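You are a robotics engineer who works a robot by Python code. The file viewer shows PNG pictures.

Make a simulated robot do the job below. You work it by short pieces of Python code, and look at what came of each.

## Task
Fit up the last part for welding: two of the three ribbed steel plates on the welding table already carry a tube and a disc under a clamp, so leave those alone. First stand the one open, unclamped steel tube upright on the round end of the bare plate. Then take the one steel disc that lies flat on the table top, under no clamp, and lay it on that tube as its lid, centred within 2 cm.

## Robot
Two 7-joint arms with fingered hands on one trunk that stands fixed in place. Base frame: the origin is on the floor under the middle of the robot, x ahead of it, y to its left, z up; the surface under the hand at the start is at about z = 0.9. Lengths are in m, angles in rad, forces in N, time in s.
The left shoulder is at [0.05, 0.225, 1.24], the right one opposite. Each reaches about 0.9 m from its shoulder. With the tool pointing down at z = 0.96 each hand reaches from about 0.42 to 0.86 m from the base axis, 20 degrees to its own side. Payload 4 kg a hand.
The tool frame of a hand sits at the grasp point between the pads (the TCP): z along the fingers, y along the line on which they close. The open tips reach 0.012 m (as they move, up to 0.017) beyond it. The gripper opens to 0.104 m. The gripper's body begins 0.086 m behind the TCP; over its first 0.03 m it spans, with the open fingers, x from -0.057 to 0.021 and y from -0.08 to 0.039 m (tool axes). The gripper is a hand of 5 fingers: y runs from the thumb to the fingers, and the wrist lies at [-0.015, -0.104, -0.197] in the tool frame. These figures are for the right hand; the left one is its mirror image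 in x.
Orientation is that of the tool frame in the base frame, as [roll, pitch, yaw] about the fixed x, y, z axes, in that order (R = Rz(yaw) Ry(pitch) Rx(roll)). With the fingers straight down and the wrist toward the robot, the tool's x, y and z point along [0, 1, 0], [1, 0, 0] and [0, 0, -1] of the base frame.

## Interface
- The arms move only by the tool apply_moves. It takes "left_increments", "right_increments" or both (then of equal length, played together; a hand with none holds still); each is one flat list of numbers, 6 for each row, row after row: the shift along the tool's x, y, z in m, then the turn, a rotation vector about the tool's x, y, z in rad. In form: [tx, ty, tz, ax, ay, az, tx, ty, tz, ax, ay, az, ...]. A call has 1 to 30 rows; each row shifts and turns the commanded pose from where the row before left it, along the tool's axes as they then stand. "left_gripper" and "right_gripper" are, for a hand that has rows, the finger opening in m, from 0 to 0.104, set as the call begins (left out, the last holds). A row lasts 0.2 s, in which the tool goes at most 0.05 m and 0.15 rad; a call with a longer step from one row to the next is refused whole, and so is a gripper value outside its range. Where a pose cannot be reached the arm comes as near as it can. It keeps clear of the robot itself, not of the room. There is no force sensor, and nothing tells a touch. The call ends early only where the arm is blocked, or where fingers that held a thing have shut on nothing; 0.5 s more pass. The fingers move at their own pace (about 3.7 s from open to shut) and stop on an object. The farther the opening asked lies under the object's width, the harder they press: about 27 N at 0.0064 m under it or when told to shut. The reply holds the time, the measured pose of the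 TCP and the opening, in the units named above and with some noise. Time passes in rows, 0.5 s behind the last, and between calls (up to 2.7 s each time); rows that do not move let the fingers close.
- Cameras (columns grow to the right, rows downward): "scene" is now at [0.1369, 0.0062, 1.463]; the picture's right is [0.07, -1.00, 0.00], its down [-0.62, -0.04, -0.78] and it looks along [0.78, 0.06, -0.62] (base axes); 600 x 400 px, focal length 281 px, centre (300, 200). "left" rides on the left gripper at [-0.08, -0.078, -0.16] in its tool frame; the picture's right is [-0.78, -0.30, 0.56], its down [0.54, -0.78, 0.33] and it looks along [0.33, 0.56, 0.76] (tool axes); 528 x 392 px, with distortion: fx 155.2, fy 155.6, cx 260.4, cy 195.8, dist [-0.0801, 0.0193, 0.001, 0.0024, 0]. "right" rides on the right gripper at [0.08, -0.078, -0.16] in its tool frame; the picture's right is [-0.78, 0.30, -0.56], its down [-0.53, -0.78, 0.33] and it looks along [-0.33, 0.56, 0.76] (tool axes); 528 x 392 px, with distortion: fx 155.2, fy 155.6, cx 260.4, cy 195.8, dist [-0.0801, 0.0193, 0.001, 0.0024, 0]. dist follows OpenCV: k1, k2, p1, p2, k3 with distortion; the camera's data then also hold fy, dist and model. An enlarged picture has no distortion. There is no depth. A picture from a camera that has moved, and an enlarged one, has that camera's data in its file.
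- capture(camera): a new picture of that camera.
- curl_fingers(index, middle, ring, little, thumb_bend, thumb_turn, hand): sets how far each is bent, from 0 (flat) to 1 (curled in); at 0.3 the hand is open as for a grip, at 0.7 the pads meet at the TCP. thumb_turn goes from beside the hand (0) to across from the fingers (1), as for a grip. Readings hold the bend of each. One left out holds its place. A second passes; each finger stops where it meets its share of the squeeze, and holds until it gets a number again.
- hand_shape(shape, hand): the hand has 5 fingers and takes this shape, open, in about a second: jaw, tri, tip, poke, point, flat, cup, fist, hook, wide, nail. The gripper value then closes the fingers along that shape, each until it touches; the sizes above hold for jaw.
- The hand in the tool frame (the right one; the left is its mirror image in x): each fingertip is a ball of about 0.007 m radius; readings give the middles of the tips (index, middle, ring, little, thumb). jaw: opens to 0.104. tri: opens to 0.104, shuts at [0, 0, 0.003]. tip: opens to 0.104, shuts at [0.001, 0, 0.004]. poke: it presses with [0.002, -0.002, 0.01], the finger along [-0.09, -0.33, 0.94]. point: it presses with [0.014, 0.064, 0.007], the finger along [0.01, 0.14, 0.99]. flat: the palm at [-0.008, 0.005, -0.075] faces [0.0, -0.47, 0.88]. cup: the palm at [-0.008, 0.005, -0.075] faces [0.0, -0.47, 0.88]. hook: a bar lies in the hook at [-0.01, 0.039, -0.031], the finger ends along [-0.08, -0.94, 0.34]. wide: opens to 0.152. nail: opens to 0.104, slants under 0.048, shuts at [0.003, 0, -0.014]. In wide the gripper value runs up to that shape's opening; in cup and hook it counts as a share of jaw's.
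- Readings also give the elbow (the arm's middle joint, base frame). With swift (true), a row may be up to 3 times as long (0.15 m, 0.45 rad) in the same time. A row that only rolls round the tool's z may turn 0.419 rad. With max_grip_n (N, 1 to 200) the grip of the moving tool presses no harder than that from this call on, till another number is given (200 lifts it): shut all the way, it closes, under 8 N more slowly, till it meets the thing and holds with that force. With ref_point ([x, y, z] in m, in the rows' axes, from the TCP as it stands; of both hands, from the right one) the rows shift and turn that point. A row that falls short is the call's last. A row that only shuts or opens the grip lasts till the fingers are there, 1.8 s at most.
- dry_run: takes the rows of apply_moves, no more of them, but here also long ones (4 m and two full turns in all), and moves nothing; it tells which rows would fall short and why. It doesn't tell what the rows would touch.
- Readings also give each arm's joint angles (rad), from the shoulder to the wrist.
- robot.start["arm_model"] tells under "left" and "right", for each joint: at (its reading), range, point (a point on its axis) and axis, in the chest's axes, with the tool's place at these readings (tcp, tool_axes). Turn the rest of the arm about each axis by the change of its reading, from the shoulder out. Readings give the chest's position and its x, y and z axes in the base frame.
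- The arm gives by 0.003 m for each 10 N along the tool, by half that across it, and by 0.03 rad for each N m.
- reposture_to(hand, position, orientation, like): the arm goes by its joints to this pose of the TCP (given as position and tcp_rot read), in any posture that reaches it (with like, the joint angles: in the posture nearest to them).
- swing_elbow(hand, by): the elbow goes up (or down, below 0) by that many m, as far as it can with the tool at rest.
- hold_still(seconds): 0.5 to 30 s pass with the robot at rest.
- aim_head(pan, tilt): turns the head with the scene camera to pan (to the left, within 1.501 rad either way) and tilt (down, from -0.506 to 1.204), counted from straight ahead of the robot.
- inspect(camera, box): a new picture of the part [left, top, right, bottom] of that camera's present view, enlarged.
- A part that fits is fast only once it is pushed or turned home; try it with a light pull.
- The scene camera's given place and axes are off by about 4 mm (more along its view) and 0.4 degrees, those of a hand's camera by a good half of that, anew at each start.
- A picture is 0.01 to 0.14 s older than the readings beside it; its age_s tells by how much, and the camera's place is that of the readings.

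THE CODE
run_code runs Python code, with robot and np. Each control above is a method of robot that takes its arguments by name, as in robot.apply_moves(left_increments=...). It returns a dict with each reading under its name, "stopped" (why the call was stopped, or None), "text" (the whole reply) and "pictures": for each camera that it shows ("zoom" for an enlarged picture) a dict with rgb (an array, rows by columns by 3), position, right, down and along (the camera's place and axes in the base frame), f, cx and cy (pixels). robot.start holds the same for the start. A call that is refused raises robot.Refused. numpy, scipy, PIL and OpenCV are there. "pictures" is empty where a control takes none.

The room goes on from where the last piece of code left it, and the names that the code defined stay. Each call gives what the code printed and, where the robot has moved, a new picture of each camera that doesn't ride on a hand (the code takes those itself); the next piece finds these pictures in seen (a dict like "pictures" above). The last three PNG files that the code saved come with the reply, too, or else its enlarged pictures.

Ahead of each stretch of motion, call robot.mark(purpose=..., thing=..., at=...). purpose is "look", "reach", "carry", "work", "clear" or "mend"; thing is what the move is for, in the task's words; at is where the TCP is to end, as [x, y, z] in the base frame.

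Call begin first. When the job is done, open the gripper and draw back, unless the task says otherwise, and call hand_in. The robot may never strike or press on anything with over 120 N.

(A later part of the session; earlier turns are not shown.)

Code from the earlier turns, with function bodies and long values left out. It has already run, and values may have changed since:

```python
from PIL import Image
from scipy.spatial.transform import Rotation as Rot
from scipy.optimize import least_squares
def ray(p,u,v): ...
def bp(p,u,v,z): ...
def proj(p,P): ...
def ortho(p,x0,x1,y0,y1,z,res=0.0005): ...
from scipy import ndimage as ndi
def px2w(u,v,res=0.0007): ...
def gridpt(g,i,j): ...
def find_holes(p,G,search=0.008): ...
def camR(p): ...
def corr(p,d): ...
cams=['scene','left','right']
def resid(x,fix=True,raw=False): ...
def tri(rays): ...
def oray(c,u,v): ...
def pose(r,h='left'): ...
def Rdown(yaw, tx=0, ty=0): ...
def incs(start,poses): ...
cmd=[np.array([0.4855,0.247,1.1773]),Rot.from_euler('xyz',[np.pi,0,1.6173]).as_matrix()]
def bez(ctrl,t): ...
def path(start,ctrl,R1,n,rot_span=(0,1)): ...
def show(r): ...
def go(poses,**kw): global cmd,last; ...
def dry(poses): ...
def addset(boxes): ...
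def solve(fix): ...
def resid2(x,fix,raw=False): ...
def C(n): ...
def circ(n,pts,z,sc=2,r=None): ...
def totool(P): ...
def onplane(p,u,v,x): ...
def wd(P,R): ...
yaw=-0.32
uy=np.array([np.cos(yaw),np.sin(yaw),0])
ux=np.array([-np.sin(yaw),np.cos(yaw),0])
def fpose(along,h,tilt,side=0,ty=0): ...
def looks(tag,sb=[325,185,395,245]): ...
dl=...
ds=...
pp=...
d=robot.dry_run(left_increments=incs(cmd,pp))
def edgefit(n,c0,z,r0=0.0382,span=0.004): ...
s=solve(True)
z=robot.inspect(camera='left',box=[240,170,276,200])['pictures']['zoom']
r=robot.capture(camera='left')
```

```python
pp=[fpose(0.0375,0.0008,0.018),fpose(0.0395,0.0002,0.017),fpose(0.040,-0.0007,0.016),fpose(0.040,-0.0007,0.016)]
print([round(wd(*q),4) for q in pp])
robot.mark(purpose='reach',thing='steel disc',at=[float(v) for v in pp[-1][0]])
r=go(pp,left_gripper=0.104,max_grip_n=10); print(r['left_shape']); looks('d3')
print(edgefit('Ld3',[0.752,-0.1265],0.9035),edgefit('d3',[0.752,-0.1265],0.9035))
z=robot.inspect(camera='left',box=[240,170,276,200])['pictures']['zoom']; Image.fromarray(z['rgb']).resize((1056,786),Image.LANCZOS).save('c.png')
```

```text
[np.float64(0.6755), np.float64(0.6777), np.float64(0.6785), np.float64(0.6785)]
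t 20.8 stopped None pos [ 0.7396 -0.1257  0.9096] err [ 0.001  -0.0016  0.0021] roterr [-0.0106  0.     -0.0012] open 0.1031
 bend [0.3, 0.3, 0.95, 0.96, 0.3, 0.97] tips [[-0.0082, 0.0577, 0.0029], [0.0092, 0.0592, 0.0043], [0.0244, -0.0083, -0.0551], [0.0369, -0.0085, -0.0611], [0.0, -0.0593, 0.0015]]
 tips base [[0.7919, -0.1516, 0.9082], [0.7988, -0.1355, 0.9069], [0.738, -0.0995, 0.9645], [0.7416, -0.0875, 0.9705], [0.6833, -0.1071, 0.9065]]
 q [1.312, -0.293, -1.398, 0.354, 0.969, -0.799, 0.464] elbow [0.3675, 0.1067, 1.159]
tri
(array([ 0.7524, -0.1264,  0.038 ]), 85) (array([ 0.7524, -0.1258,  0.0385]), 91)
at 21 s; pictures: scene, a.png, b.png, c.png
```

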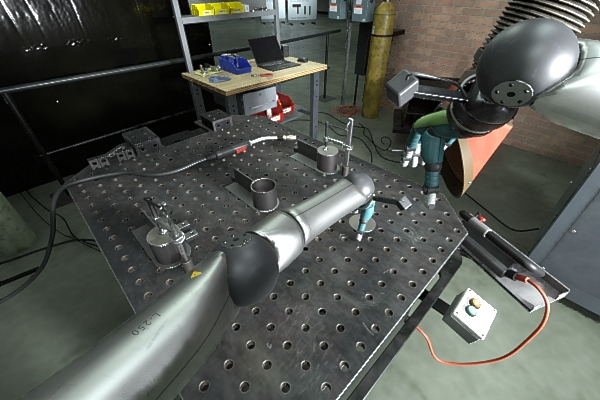

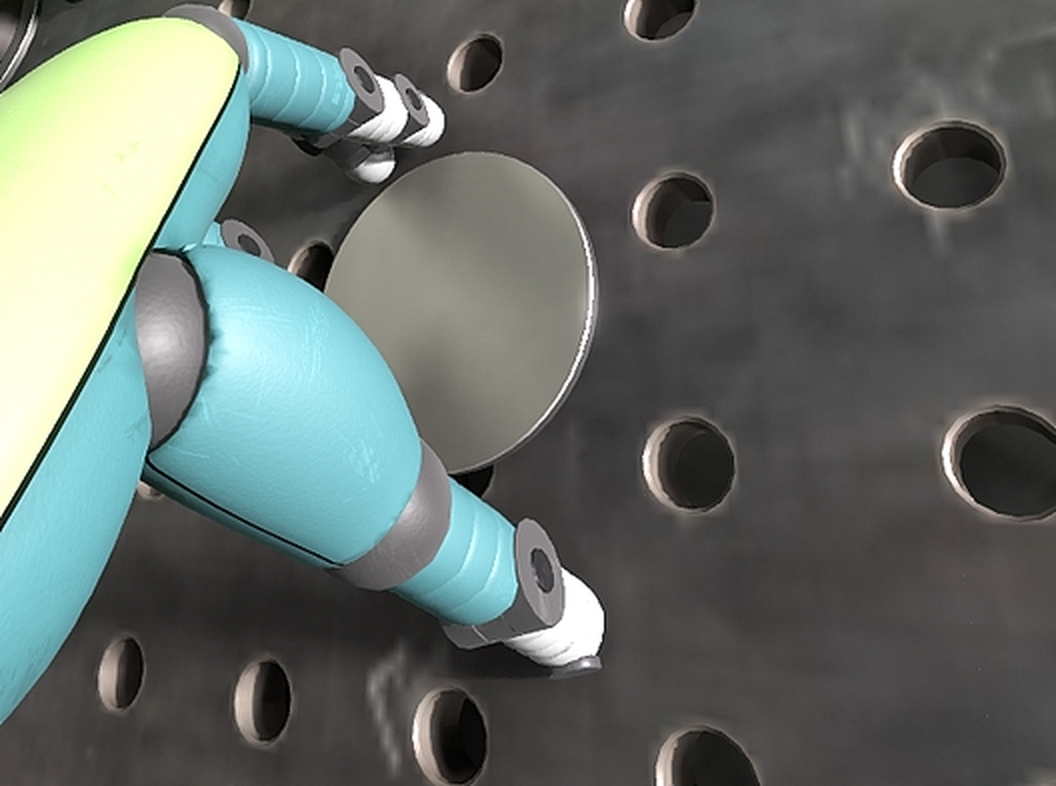

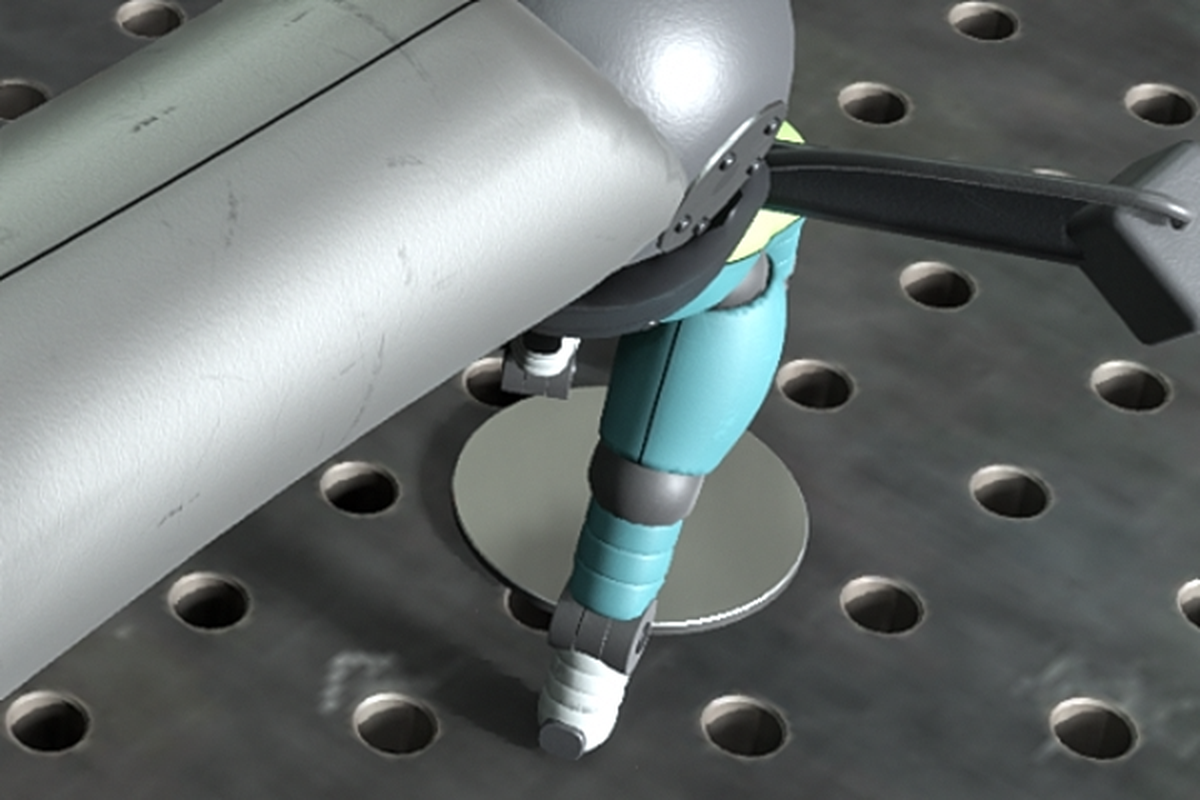

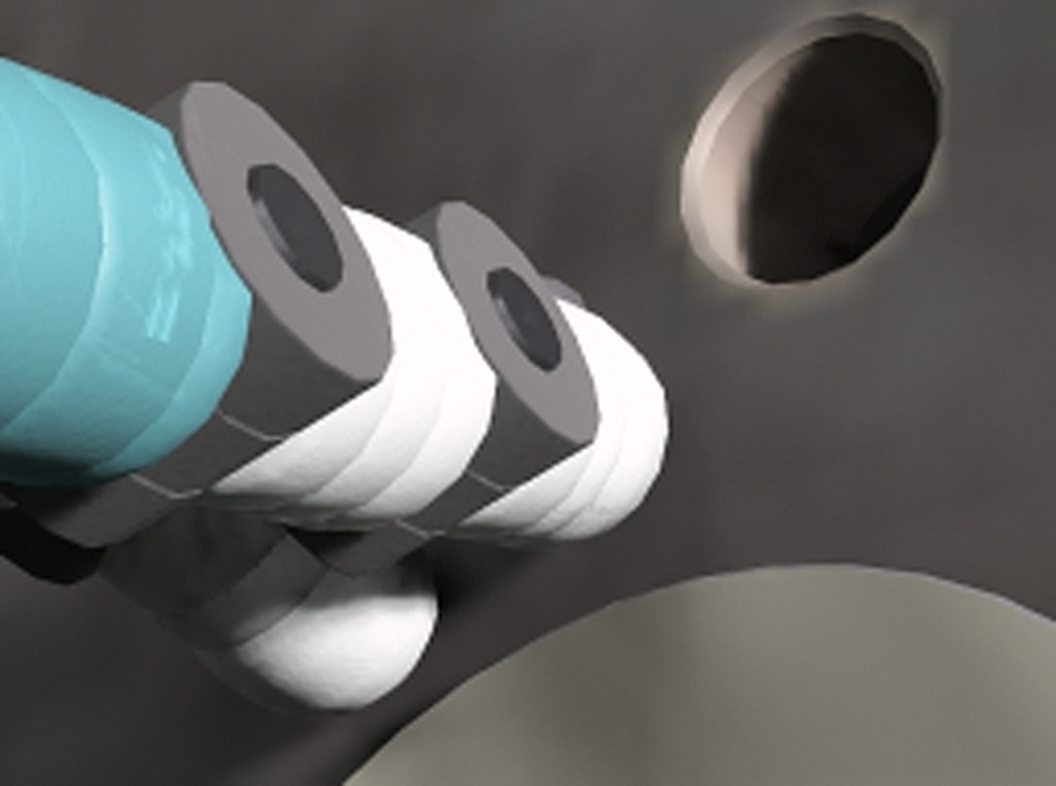

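```python
P0=cmd[0].copy(); print(P0)
P1=P0+0.0028*ux-0.003*uy
pp=[(P0+0.5*(P1-P0)+[0,0,0.0002],Rdown(yaw,-0.011)),(P1+[0,0,0.0004],Rdown(yaw,-0.007)),(P1+[0,0,0.0004],Rdown(yaw,-0.007)),(P1+[0,0,-0.0001],Rdown(yaw,-0.007))]+[(P1+[0,0,-0.0006],Rdown(yaw,-0.007))]*5
print([round(wd(*q),4) for q in pp])
robot.mark(purpose='reach',thing='steel disc',at=[float(v) for v in pp[-1][0]])
r=go(pp,left_gripper=0.0,max_grip_n=10); looks('d4')
c0=pose(r)[0][:2]
print(edgefit('Ld4',c0,0.9035,span=0.008),edgefit('d4',c0,0.9035,span=0.008))
z=robot.inspect(camera='left',box=[240,175,276,205])['pictures']['zoom']; Image.fromarray(z['rgb']).resize((1056,786),Image.LANCZOS).save('c.png')
```

```text
[ 0.73864903 -0.12407798  0.90746042]
[np.float64(0.6776), np.float64(0.6766), np.float64(0.6766), np.float64(0.6767), np.float64(0.6768), np.float64(0.6768), np.float64(0.6768), np.float64(0.6768), np.float64(0.6768)]
t 22.8 stopped None pos [ 0.7377 -0.1206  0.9113] err [ 0.001  -0.0001  0.0044] roterr [-0.0006  0.002  -0.0012] open 0.0757
 bend [0.33, 0.38, 0.95, 0.96, 0.47, 0.99] tips [[-0.008, 0.0539, 0.0042], [0.0087, 0.0492, 0.0049], [0.0244, -0.0083, -0.0551], [0.0369, -0.0085, -0.0611], [0.0004, -0.0375, 0.0028]]
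 tips base [[0.7864, -0.1451, 0.9075], [0.7872, -0.1278, 0.9068], [0.737, -0.0948, 0.9664], [0.7407, -0.0829, 0.9724], [0.7022, -0.1085, 0.9082]]
 q [1.316, -0.29, -1.389, 0.356, 0.979, -0.822, 0.449] elbow [0.3698, 0.1081, 1.1609]
(array([ 0.7461, -0.1212,  0.0386]), 53) (array([ 0.7454, -0.1222,  0.0385]), 97)
at 23 s; pictures: scene, a.png, b.png, c.png
```

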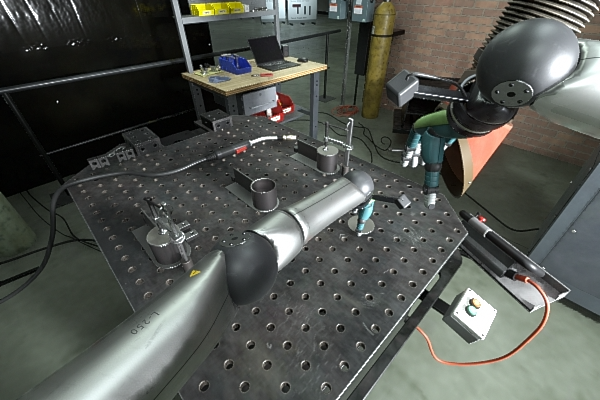

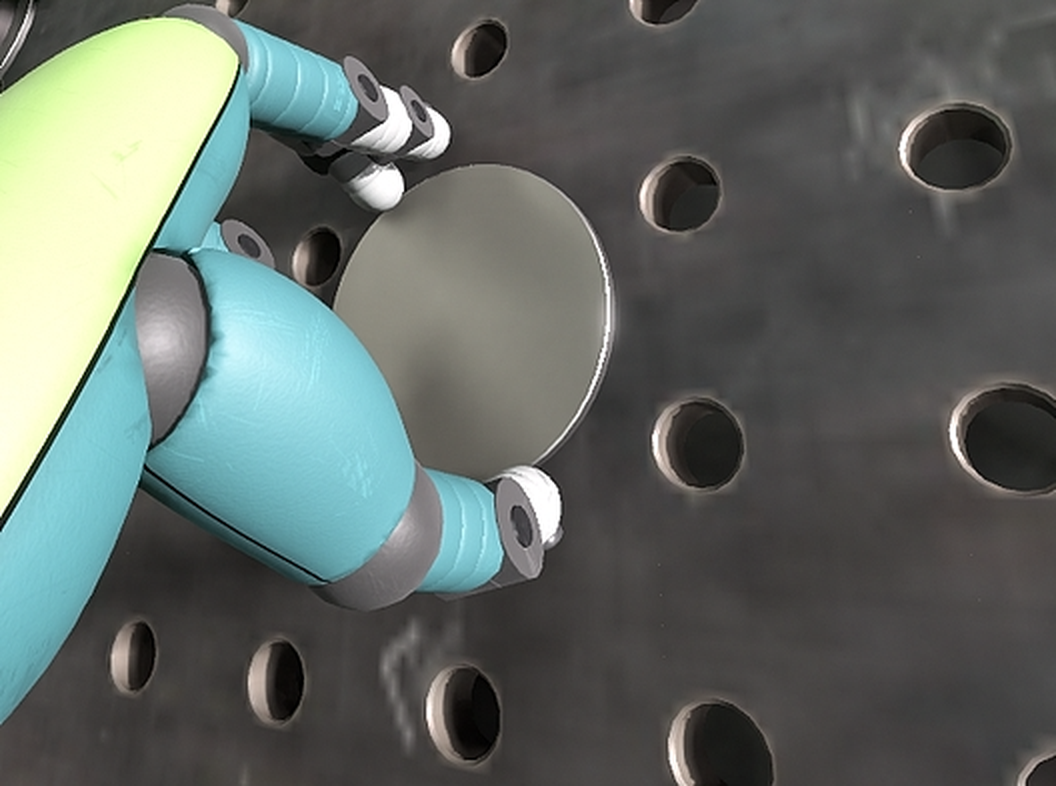

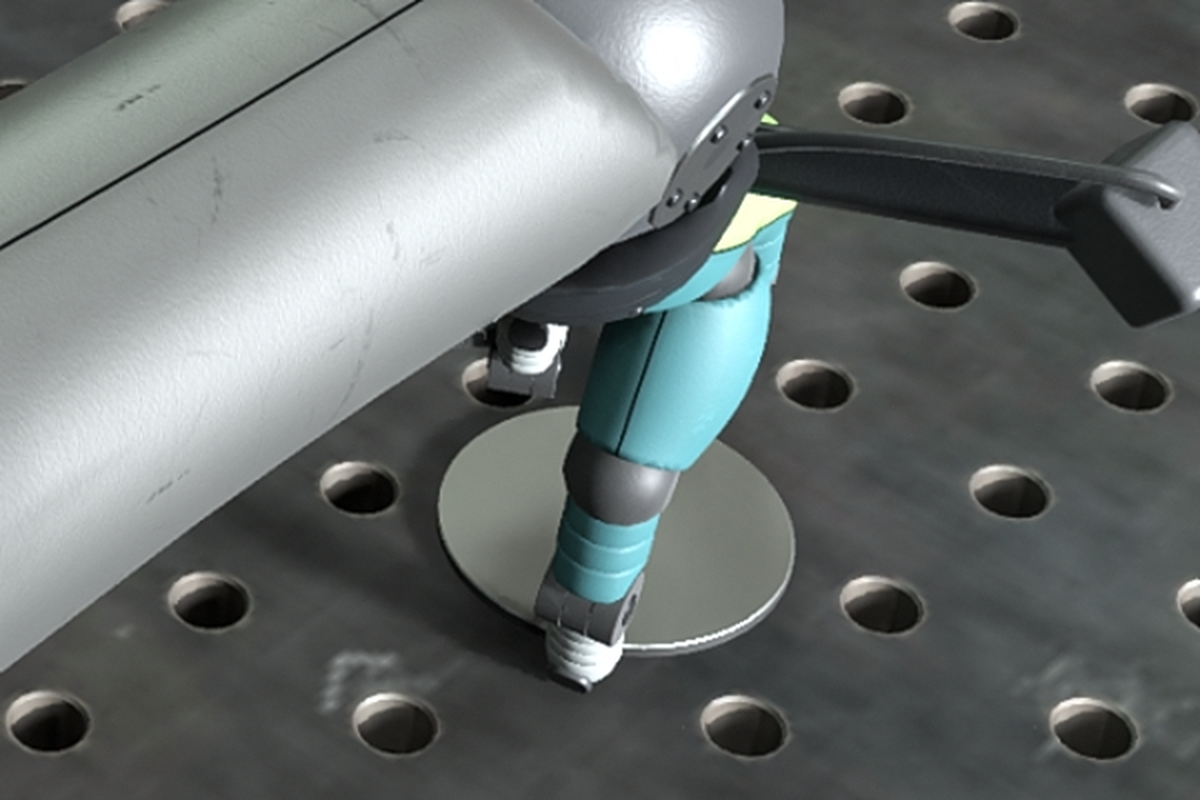

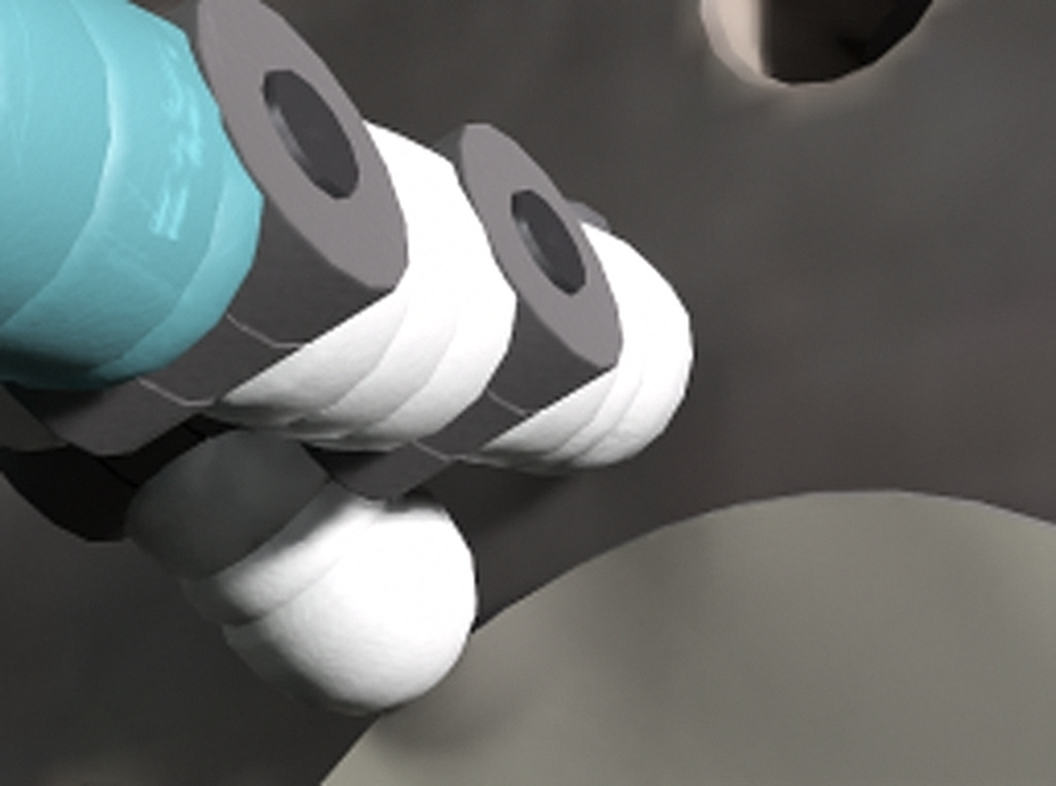

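```python
P1=cmd[0].copy(); Rd=cmd[1]
r=go([(P1+[0,0,0.001],Rd),(P1+[0,0,0.002],Rd),(P1+[0,0,0.002],Rd)]); looks('d5')
c0=[0.7455,-0.1222]
print(edgefit('Ld5',c0,0.9035),edgefit('d5',c0,0.9035))
z=robot.inspect(camera='left',box=[240,175,276,205])['pictures']['zoom']; Image.fromarray(z['rgb']).resize((1056,786),Image.LANCZOS).save('c.png')
```

```text
t 23.9 stopped None pos [ 0.7373 -0.1209  0.9117] err [ 0.0006 -0.0004  0.0028] roterr [ 0.0024  0.001  -0.0022] open 0.0728
 bend [0.35, 0.39, 0.97, 0.98, 0.48, 1.0] tips [[-0.0077, 0.0499, 0.0063], [0.0087, 0.0474, 0.0037], [0.0243, -0.0065, -0.0578], [0.0359, -0.0075, -0.0652], [-0.0004, -0.0344, 0.0029]]
 tips base [[0.7823, -0.1438, 0.9056], [0.7851, -0.1274, 0.9082], [0.7384, -0.0958, 0.9695], [0.7411, -0.0844, 0.9769], [0.7045, -0.1105, 0.9086]]
 q [1.318, -0.288, -1.389, 0.356, 0.981, -0.826, 0.447] elbow [0.3702, 0.106, 1.1623]
(array([ 0.747 , -0.1233,  0.0383]), 68) (array([ 0.7448, -0.122 ,  0.0385]), 97)
at 24 s; pictures: scene, a.png, b.png, c.png
```

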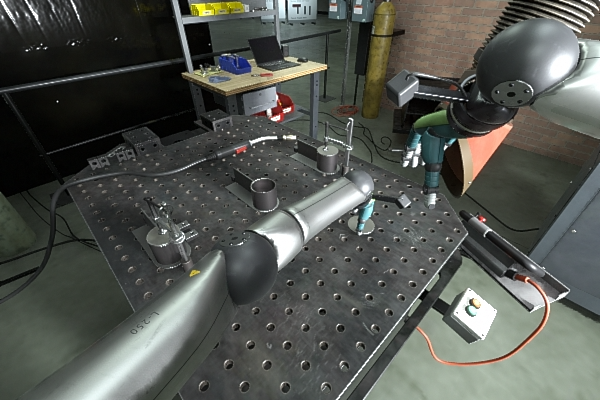

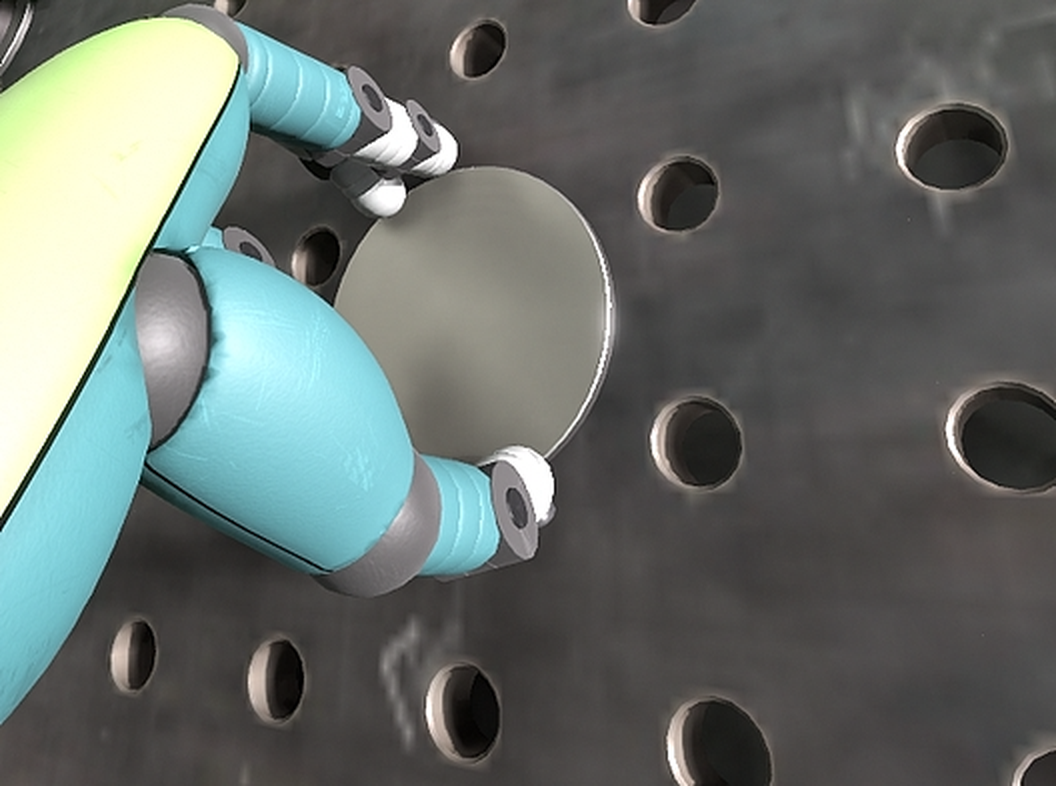

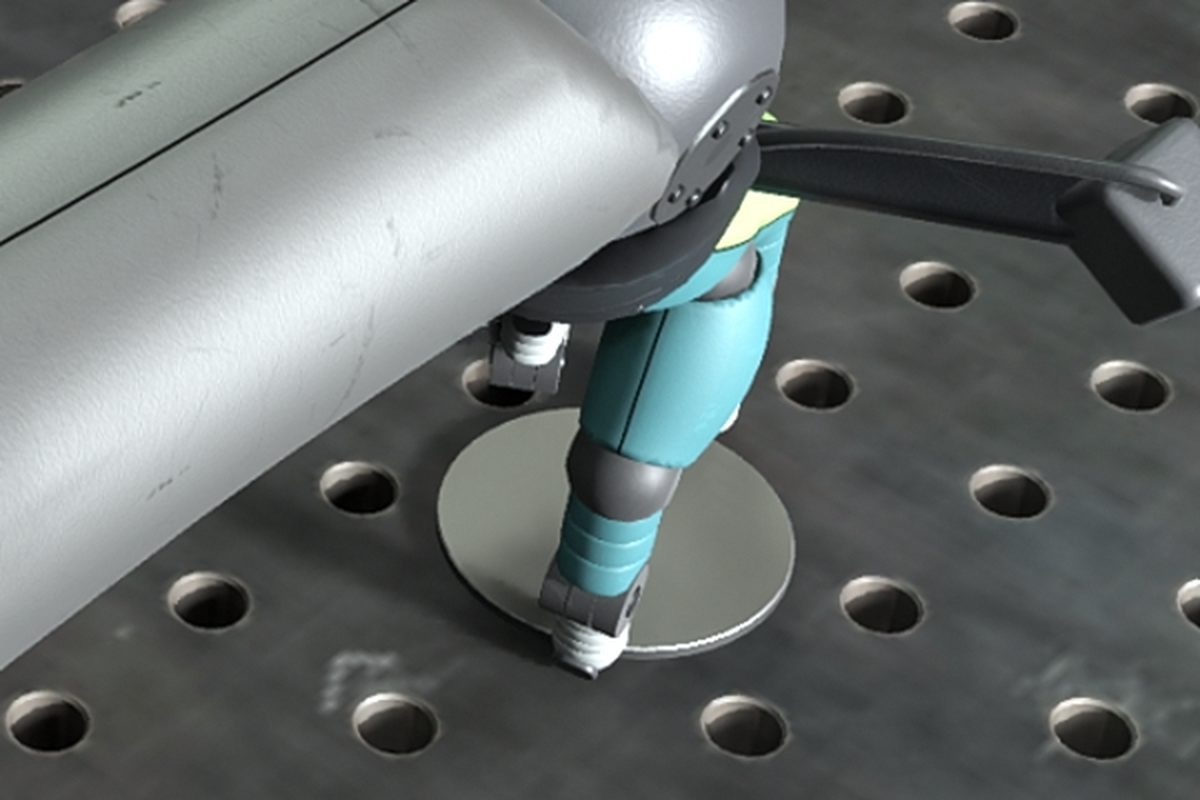

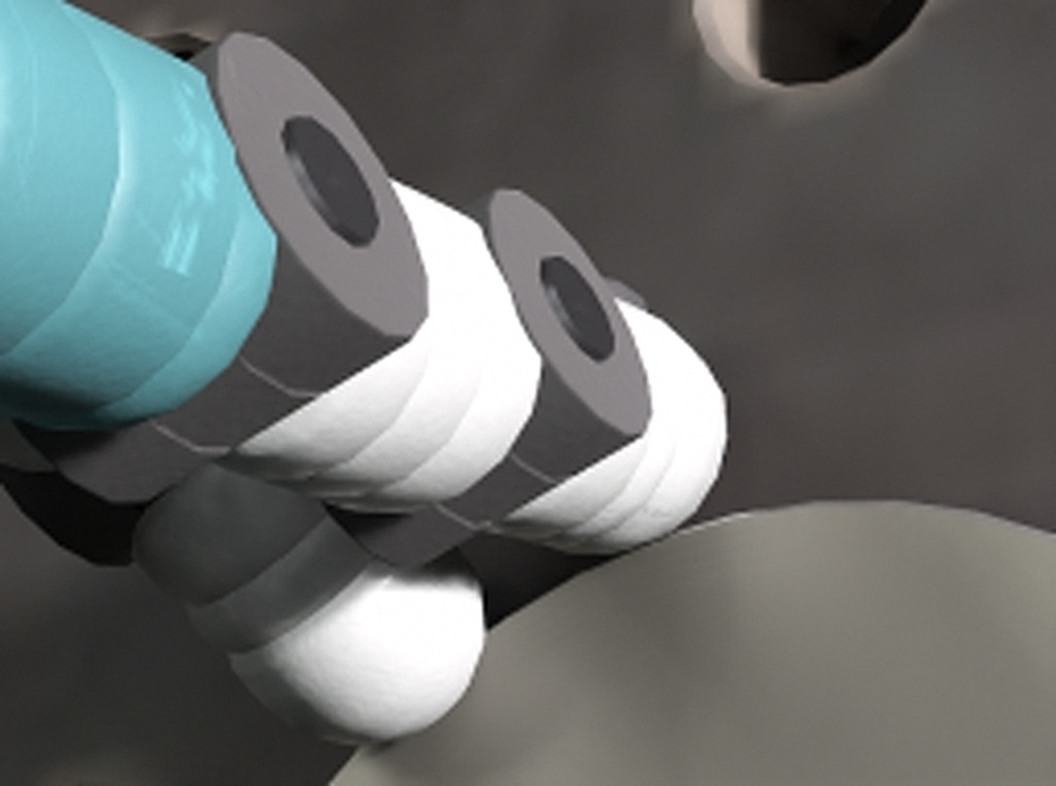

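```python
robot.mark(purpose='carry',thing='steel disc',at=[0.82,0.174,0.984])
P1=cmd[0].copy()
r=go([(P1+[0,0,h],Rd) for h in [0.0015,0.004,0.007,0.010]]); looks('d6')
z=robot.inspect(camera='left',box=[240,175,276,205])['pictures']['zoom']; Image.fromarray(z['rgb']).resize((1056,786),Image.LANCZOS).save('c.png')
```

```text
t 25.1 stopped None pos [ 0.737  -0.1207  0.9179] err [ 0.0003 -0.0002 -0.001 ] roterr [ 0.0004  0.004  -0.0002] open 0.0659
 bend [0.38, 0.4, 1.0, 1.0, 0.52, 1.0] tips [[-0.0085, 0.0464, 0.006], [0.0095, 0.0462, 0.0038], [0.0258, -0.004, -0.0648], [0.0362, -0.0067, -0.0703], [0.0003, -0.0284, 0.0031]]
 tips base [[0.7784, -0.1433, 0.9122], [0.7839, -0.1262, 0.9144], [0.7408, -0.0951, 0.9828], [0.7415, -0.0844, 0.9883], [0.7102, -0.1115, 0.9146]]
 q [1.323, -0.269, -1.389, 0.401, 0.969, -0.843, 0.469] elbow [0.3744, 0.1133, 1.1614]
at 25 s; pictures: scene, a.png, b.png, c.png
```

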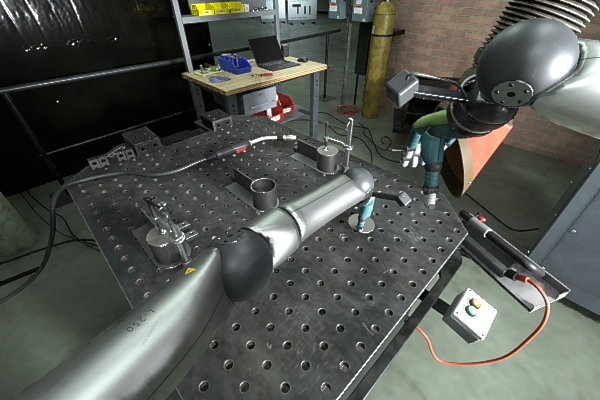

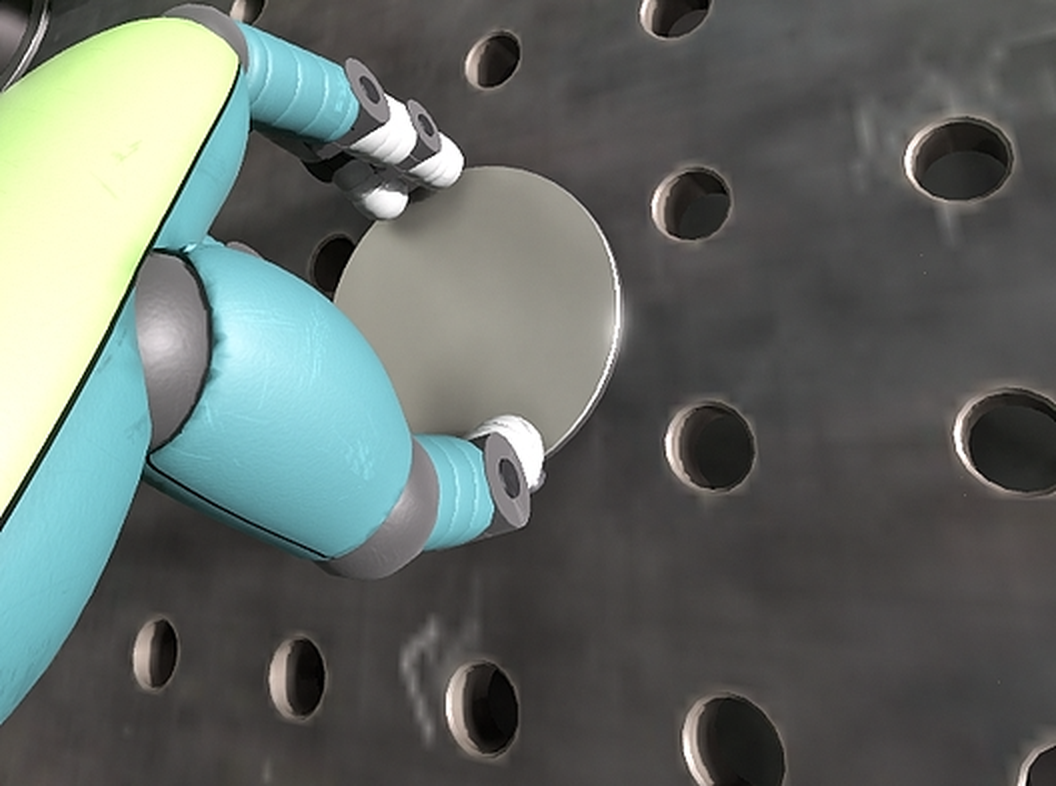

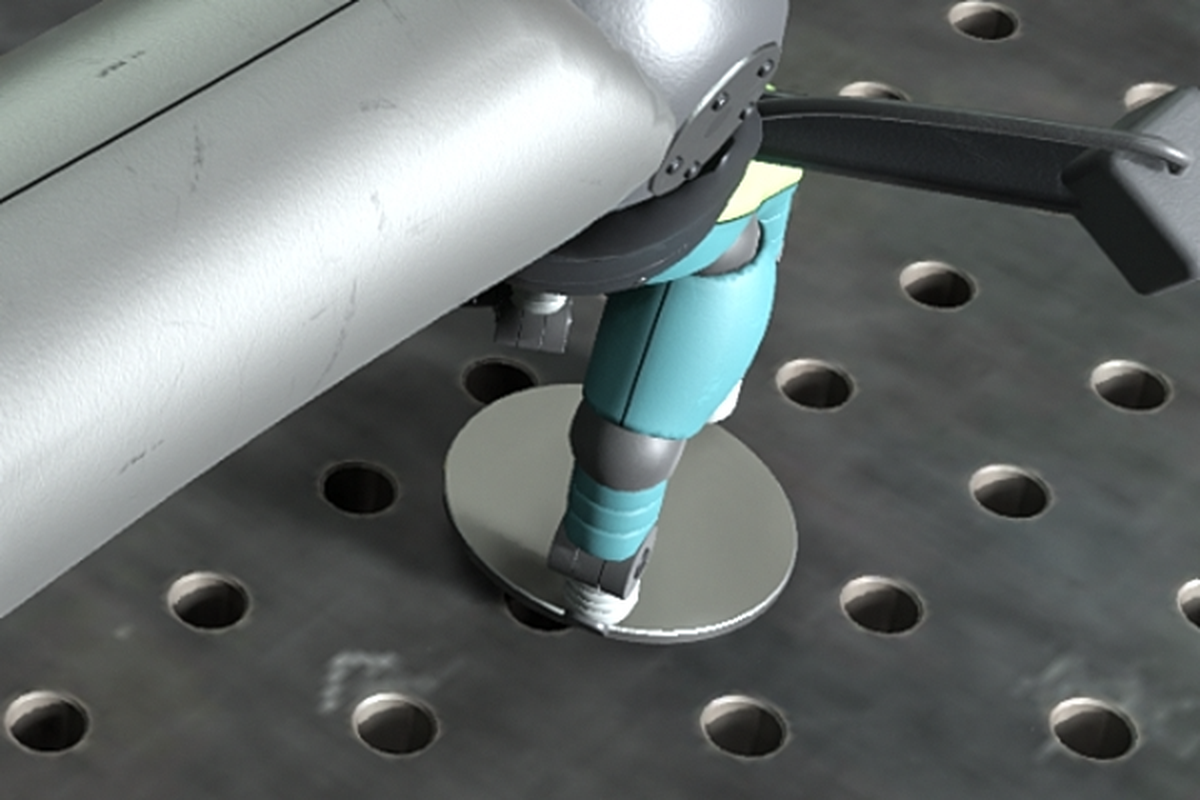

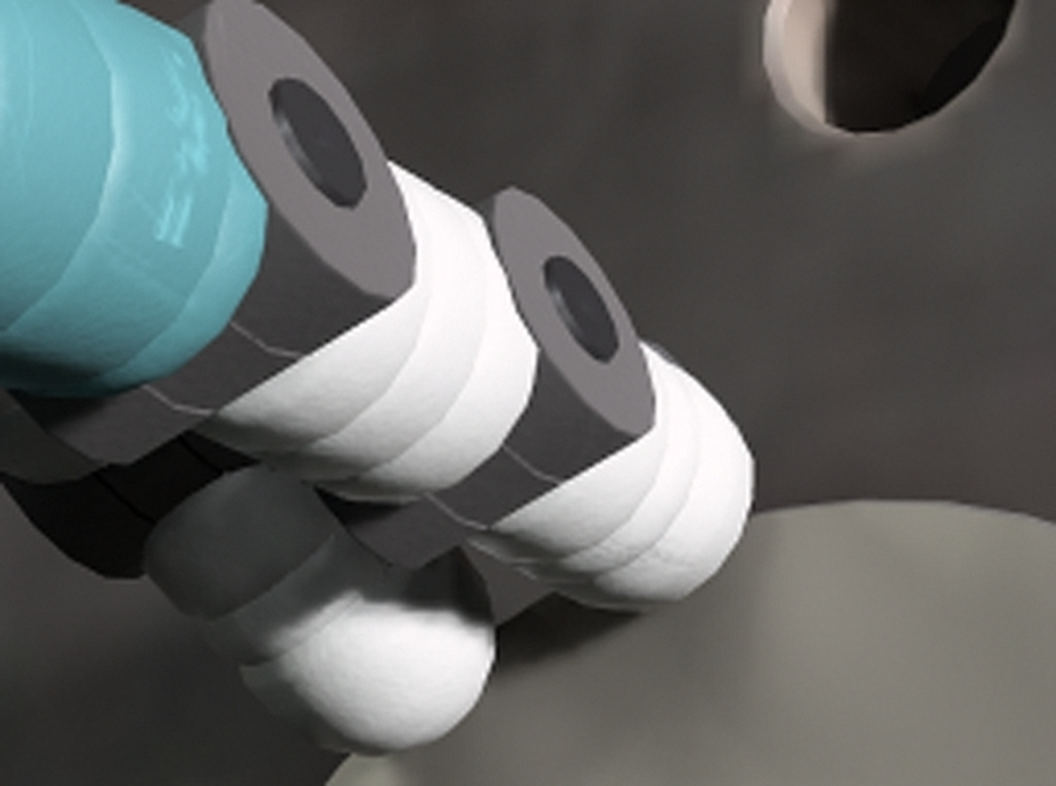

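```python
def ring(x,a,r):
    R=Rot.from_rotvec([x[3],x[4],0]).as_matrix()
    return x[:3]+np.c_[r*np.cos(a),r*np.sin(a),0*a*r]@R.T
def fit3d(names,x0,r0=0.0382):
    x=np.array(x0,float)
    for span in [0.006,0.003,0.0015]:
        rays=[]
        for n in names:
            p=C(n); g=p['rgb'].astype(np.float32).mean(2)
            for a in np.linspace(0,2*np.pi,120,endpoint=False):
                uv=proj(p,ring(x,a,np.linspace(r0-span,r0+span,61))); v=ndi.map_coordinates(g,[uv[:,1],uv[:,0]],order=1); dv=ndi.gaussian_filter1d(v,1.5,order=1)/(span/30*1000)
                if dv.min()<-25: rays.append(np.r_[ray(p,*uv[dv.argmin()])])
        rays=np.array(rays)
        def f(x):
            nn=Rot.from_rotvec([x[3],x[4],0]).apply([0,0,1]); t=((x[:3]-rays[:,:3])@nn)/(rays[:,3:]@nn)
            return np.linalg.norm(rays[:,:3]+t[:,None]*rays[:,3:]-x[:3],axis=1)-r0
        s=least_squares(f,x,loss='cauchy',f_scale=span/6,x_scale=[.001]*3+[.02]*2); x=s.x
    return x.round(4),int((np.abs(s.fun)<0.0004).sum())
for t in ['d3','d4','d5','d6']: print(t,fit3d(['L'+t,t],[0.752,-0.126,0.904,0,0] if t=='d3' else [0.7455,-0.122,0.909 if t=='d6' else 0.904,0,0]))
z=robot.inspect(camera='scene',box=[352,222,368,236])['pictures']['zoom']; Image.fromarray(z['rgb']).resize((1200,800),Image.LANCZOS).save('b.png')
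z=robot.inspect(camera='left',box=[262,232,292,260])['pictures']['zoom']; Image.fromarray(z['rgb']).resize((1056,786),Image.LANCZOS).save('a.png')
z=robot.inspect(camera='right',box=[203,165,248,200])['pictures']['zoom']; Image.fromarray(z['rgb']).resize((1056,786),Image.LANCZOS).save('c.png')
```

```text
d3 (array([ 0.753 , -0.1262,  0.9026, -0.0045, -0.0025]), 157)
d4 (array([ 0.7464, -0.1222,  0.9028, -0.0027, -0.0123]), 115)
d5 (array([ 0.7494, -0.1231,  0.8994, -0.0038, -0.0328]), 127)
d6 (array([ 0.7488, -0.1234,  0.9058,  0.0877, -0.0496]), 137)
at 25 s; pictures: b.png, a.png, c.png
```

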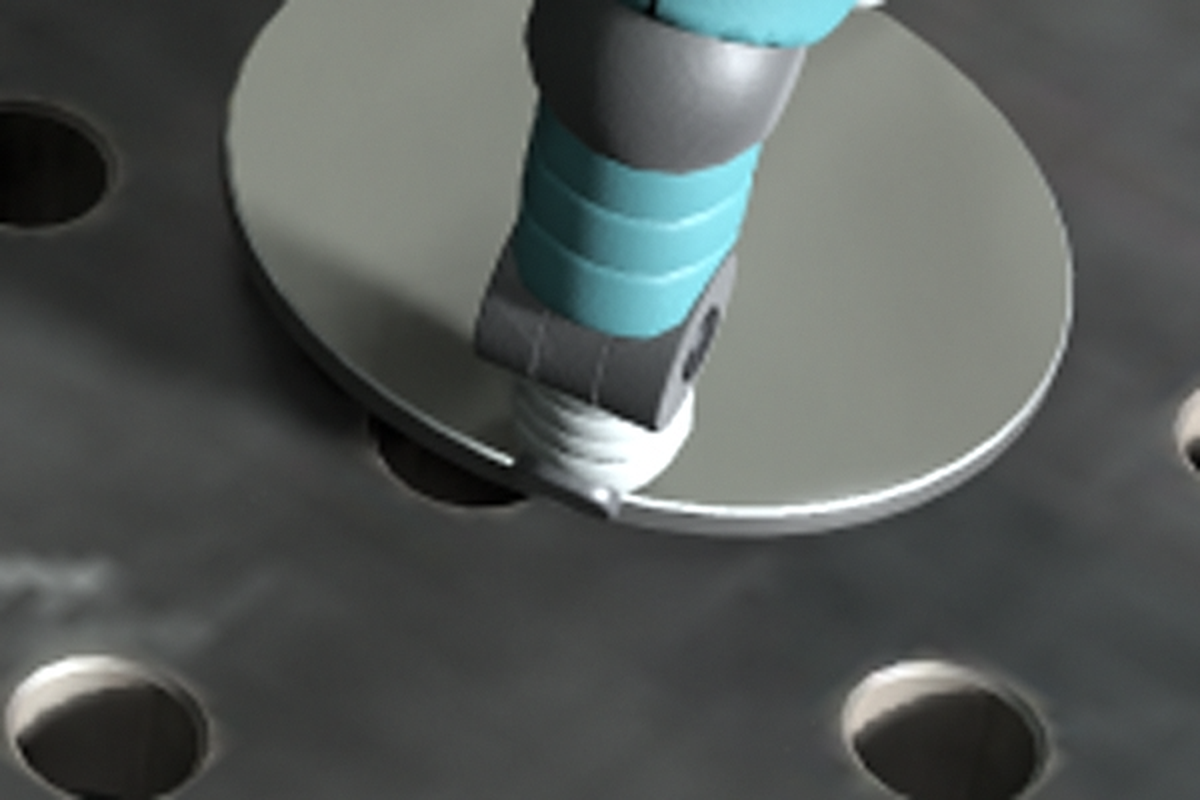

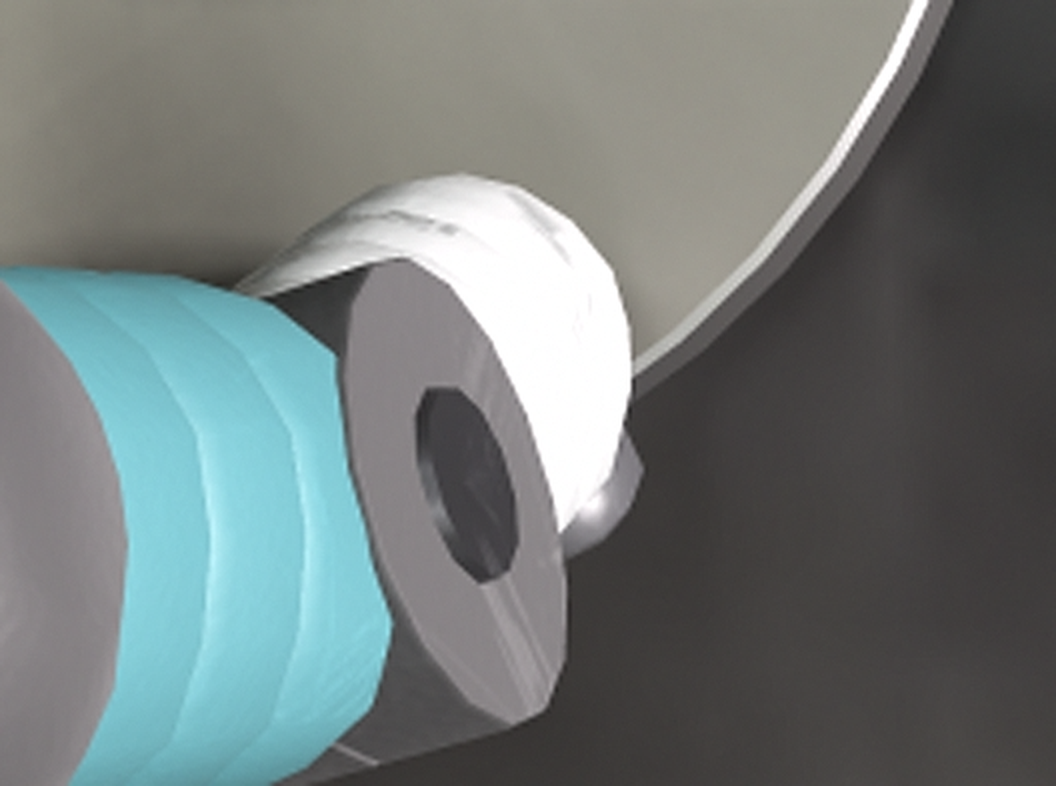

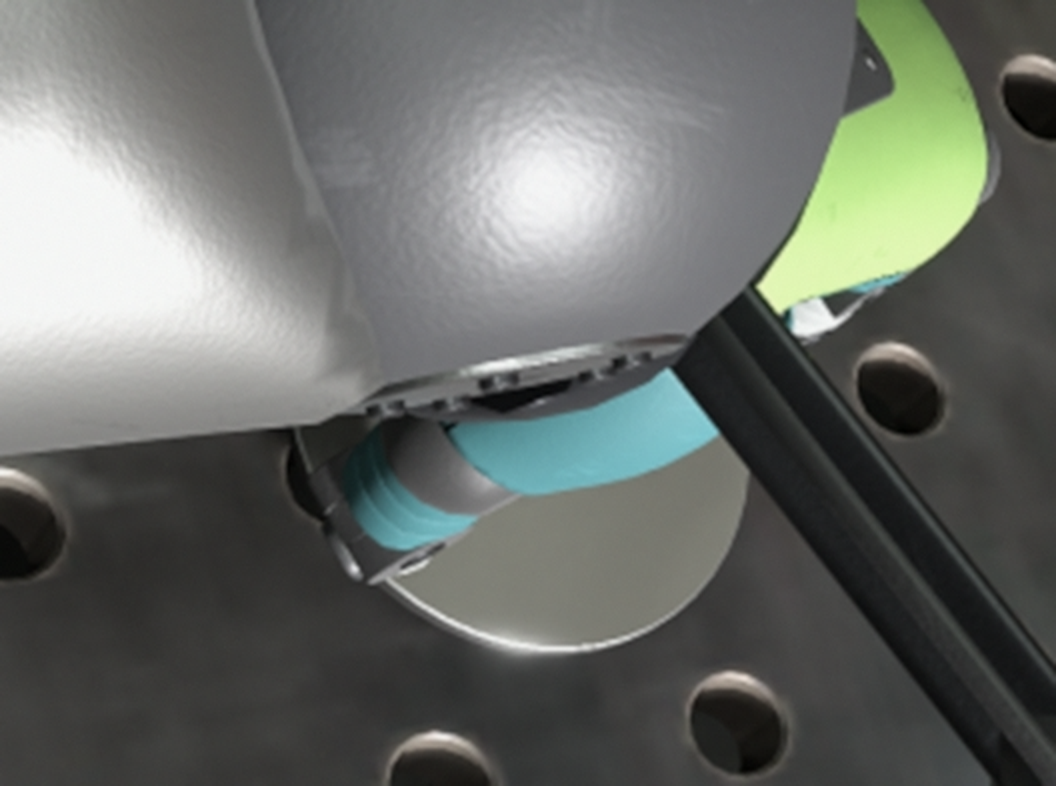

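```python
P1=cmd[0].copy()
r=go(path(cmd,[P1+[0,0,0.008],P1+[0.002,0.012,0.008],P1+[0.006,0.035,0.008]],Rdown(yaw+0.04,-0.007),7)); looks('d7')
z=robot.inspect(camera='left',box=[240,175,276,205])['pictures']['zoom']; Image.fromarray(z['rgb']).resize((1056,786),Image.LANCZOS).save('c.png')
print(fit3d(['Ld7','d7'],[0.753,-0.088,0.916,0.08,-0.03]))
```

```text
t 26.8 stopped None pos [ 0.7423 -0.0863  0.9279] err [-0.0004 -0.0008  0.001 ] roterr [-0.0016  0.001   0.0018] open 0.0659
 bend [0.38, 0.4, 1.0, 1.0, 0.52, 1.0] tips [[-0.0085, 0.0464, 0.006], [0.0095, 0.0462, 0.0038], [0.0248, -0.0053, -0.0649], [0.0362, -0.0067, -0.0703], [0.0003, -0.0284, 0.0031]]
 tips base [[0.7846, -0.1074, 0.9223], [0.7894, -0.09, 0.9245], [0.7436, -0.0609, 0.9928], [0.7453, -0.0496, 0.9982], [0.7151, -0.0781, 0.9246]]
 q [1.323, -0.138, -1.391, 0.579, 0.93, -0.899, 0.555] elbow [0.3855, 0.1559, 1.1604]
(array([ 0.7547, -0.0876,  0.9144,  0.0913, -0.0394]), 113)
at 27 s; pictures: scene, a.png, b.png, c.png
```

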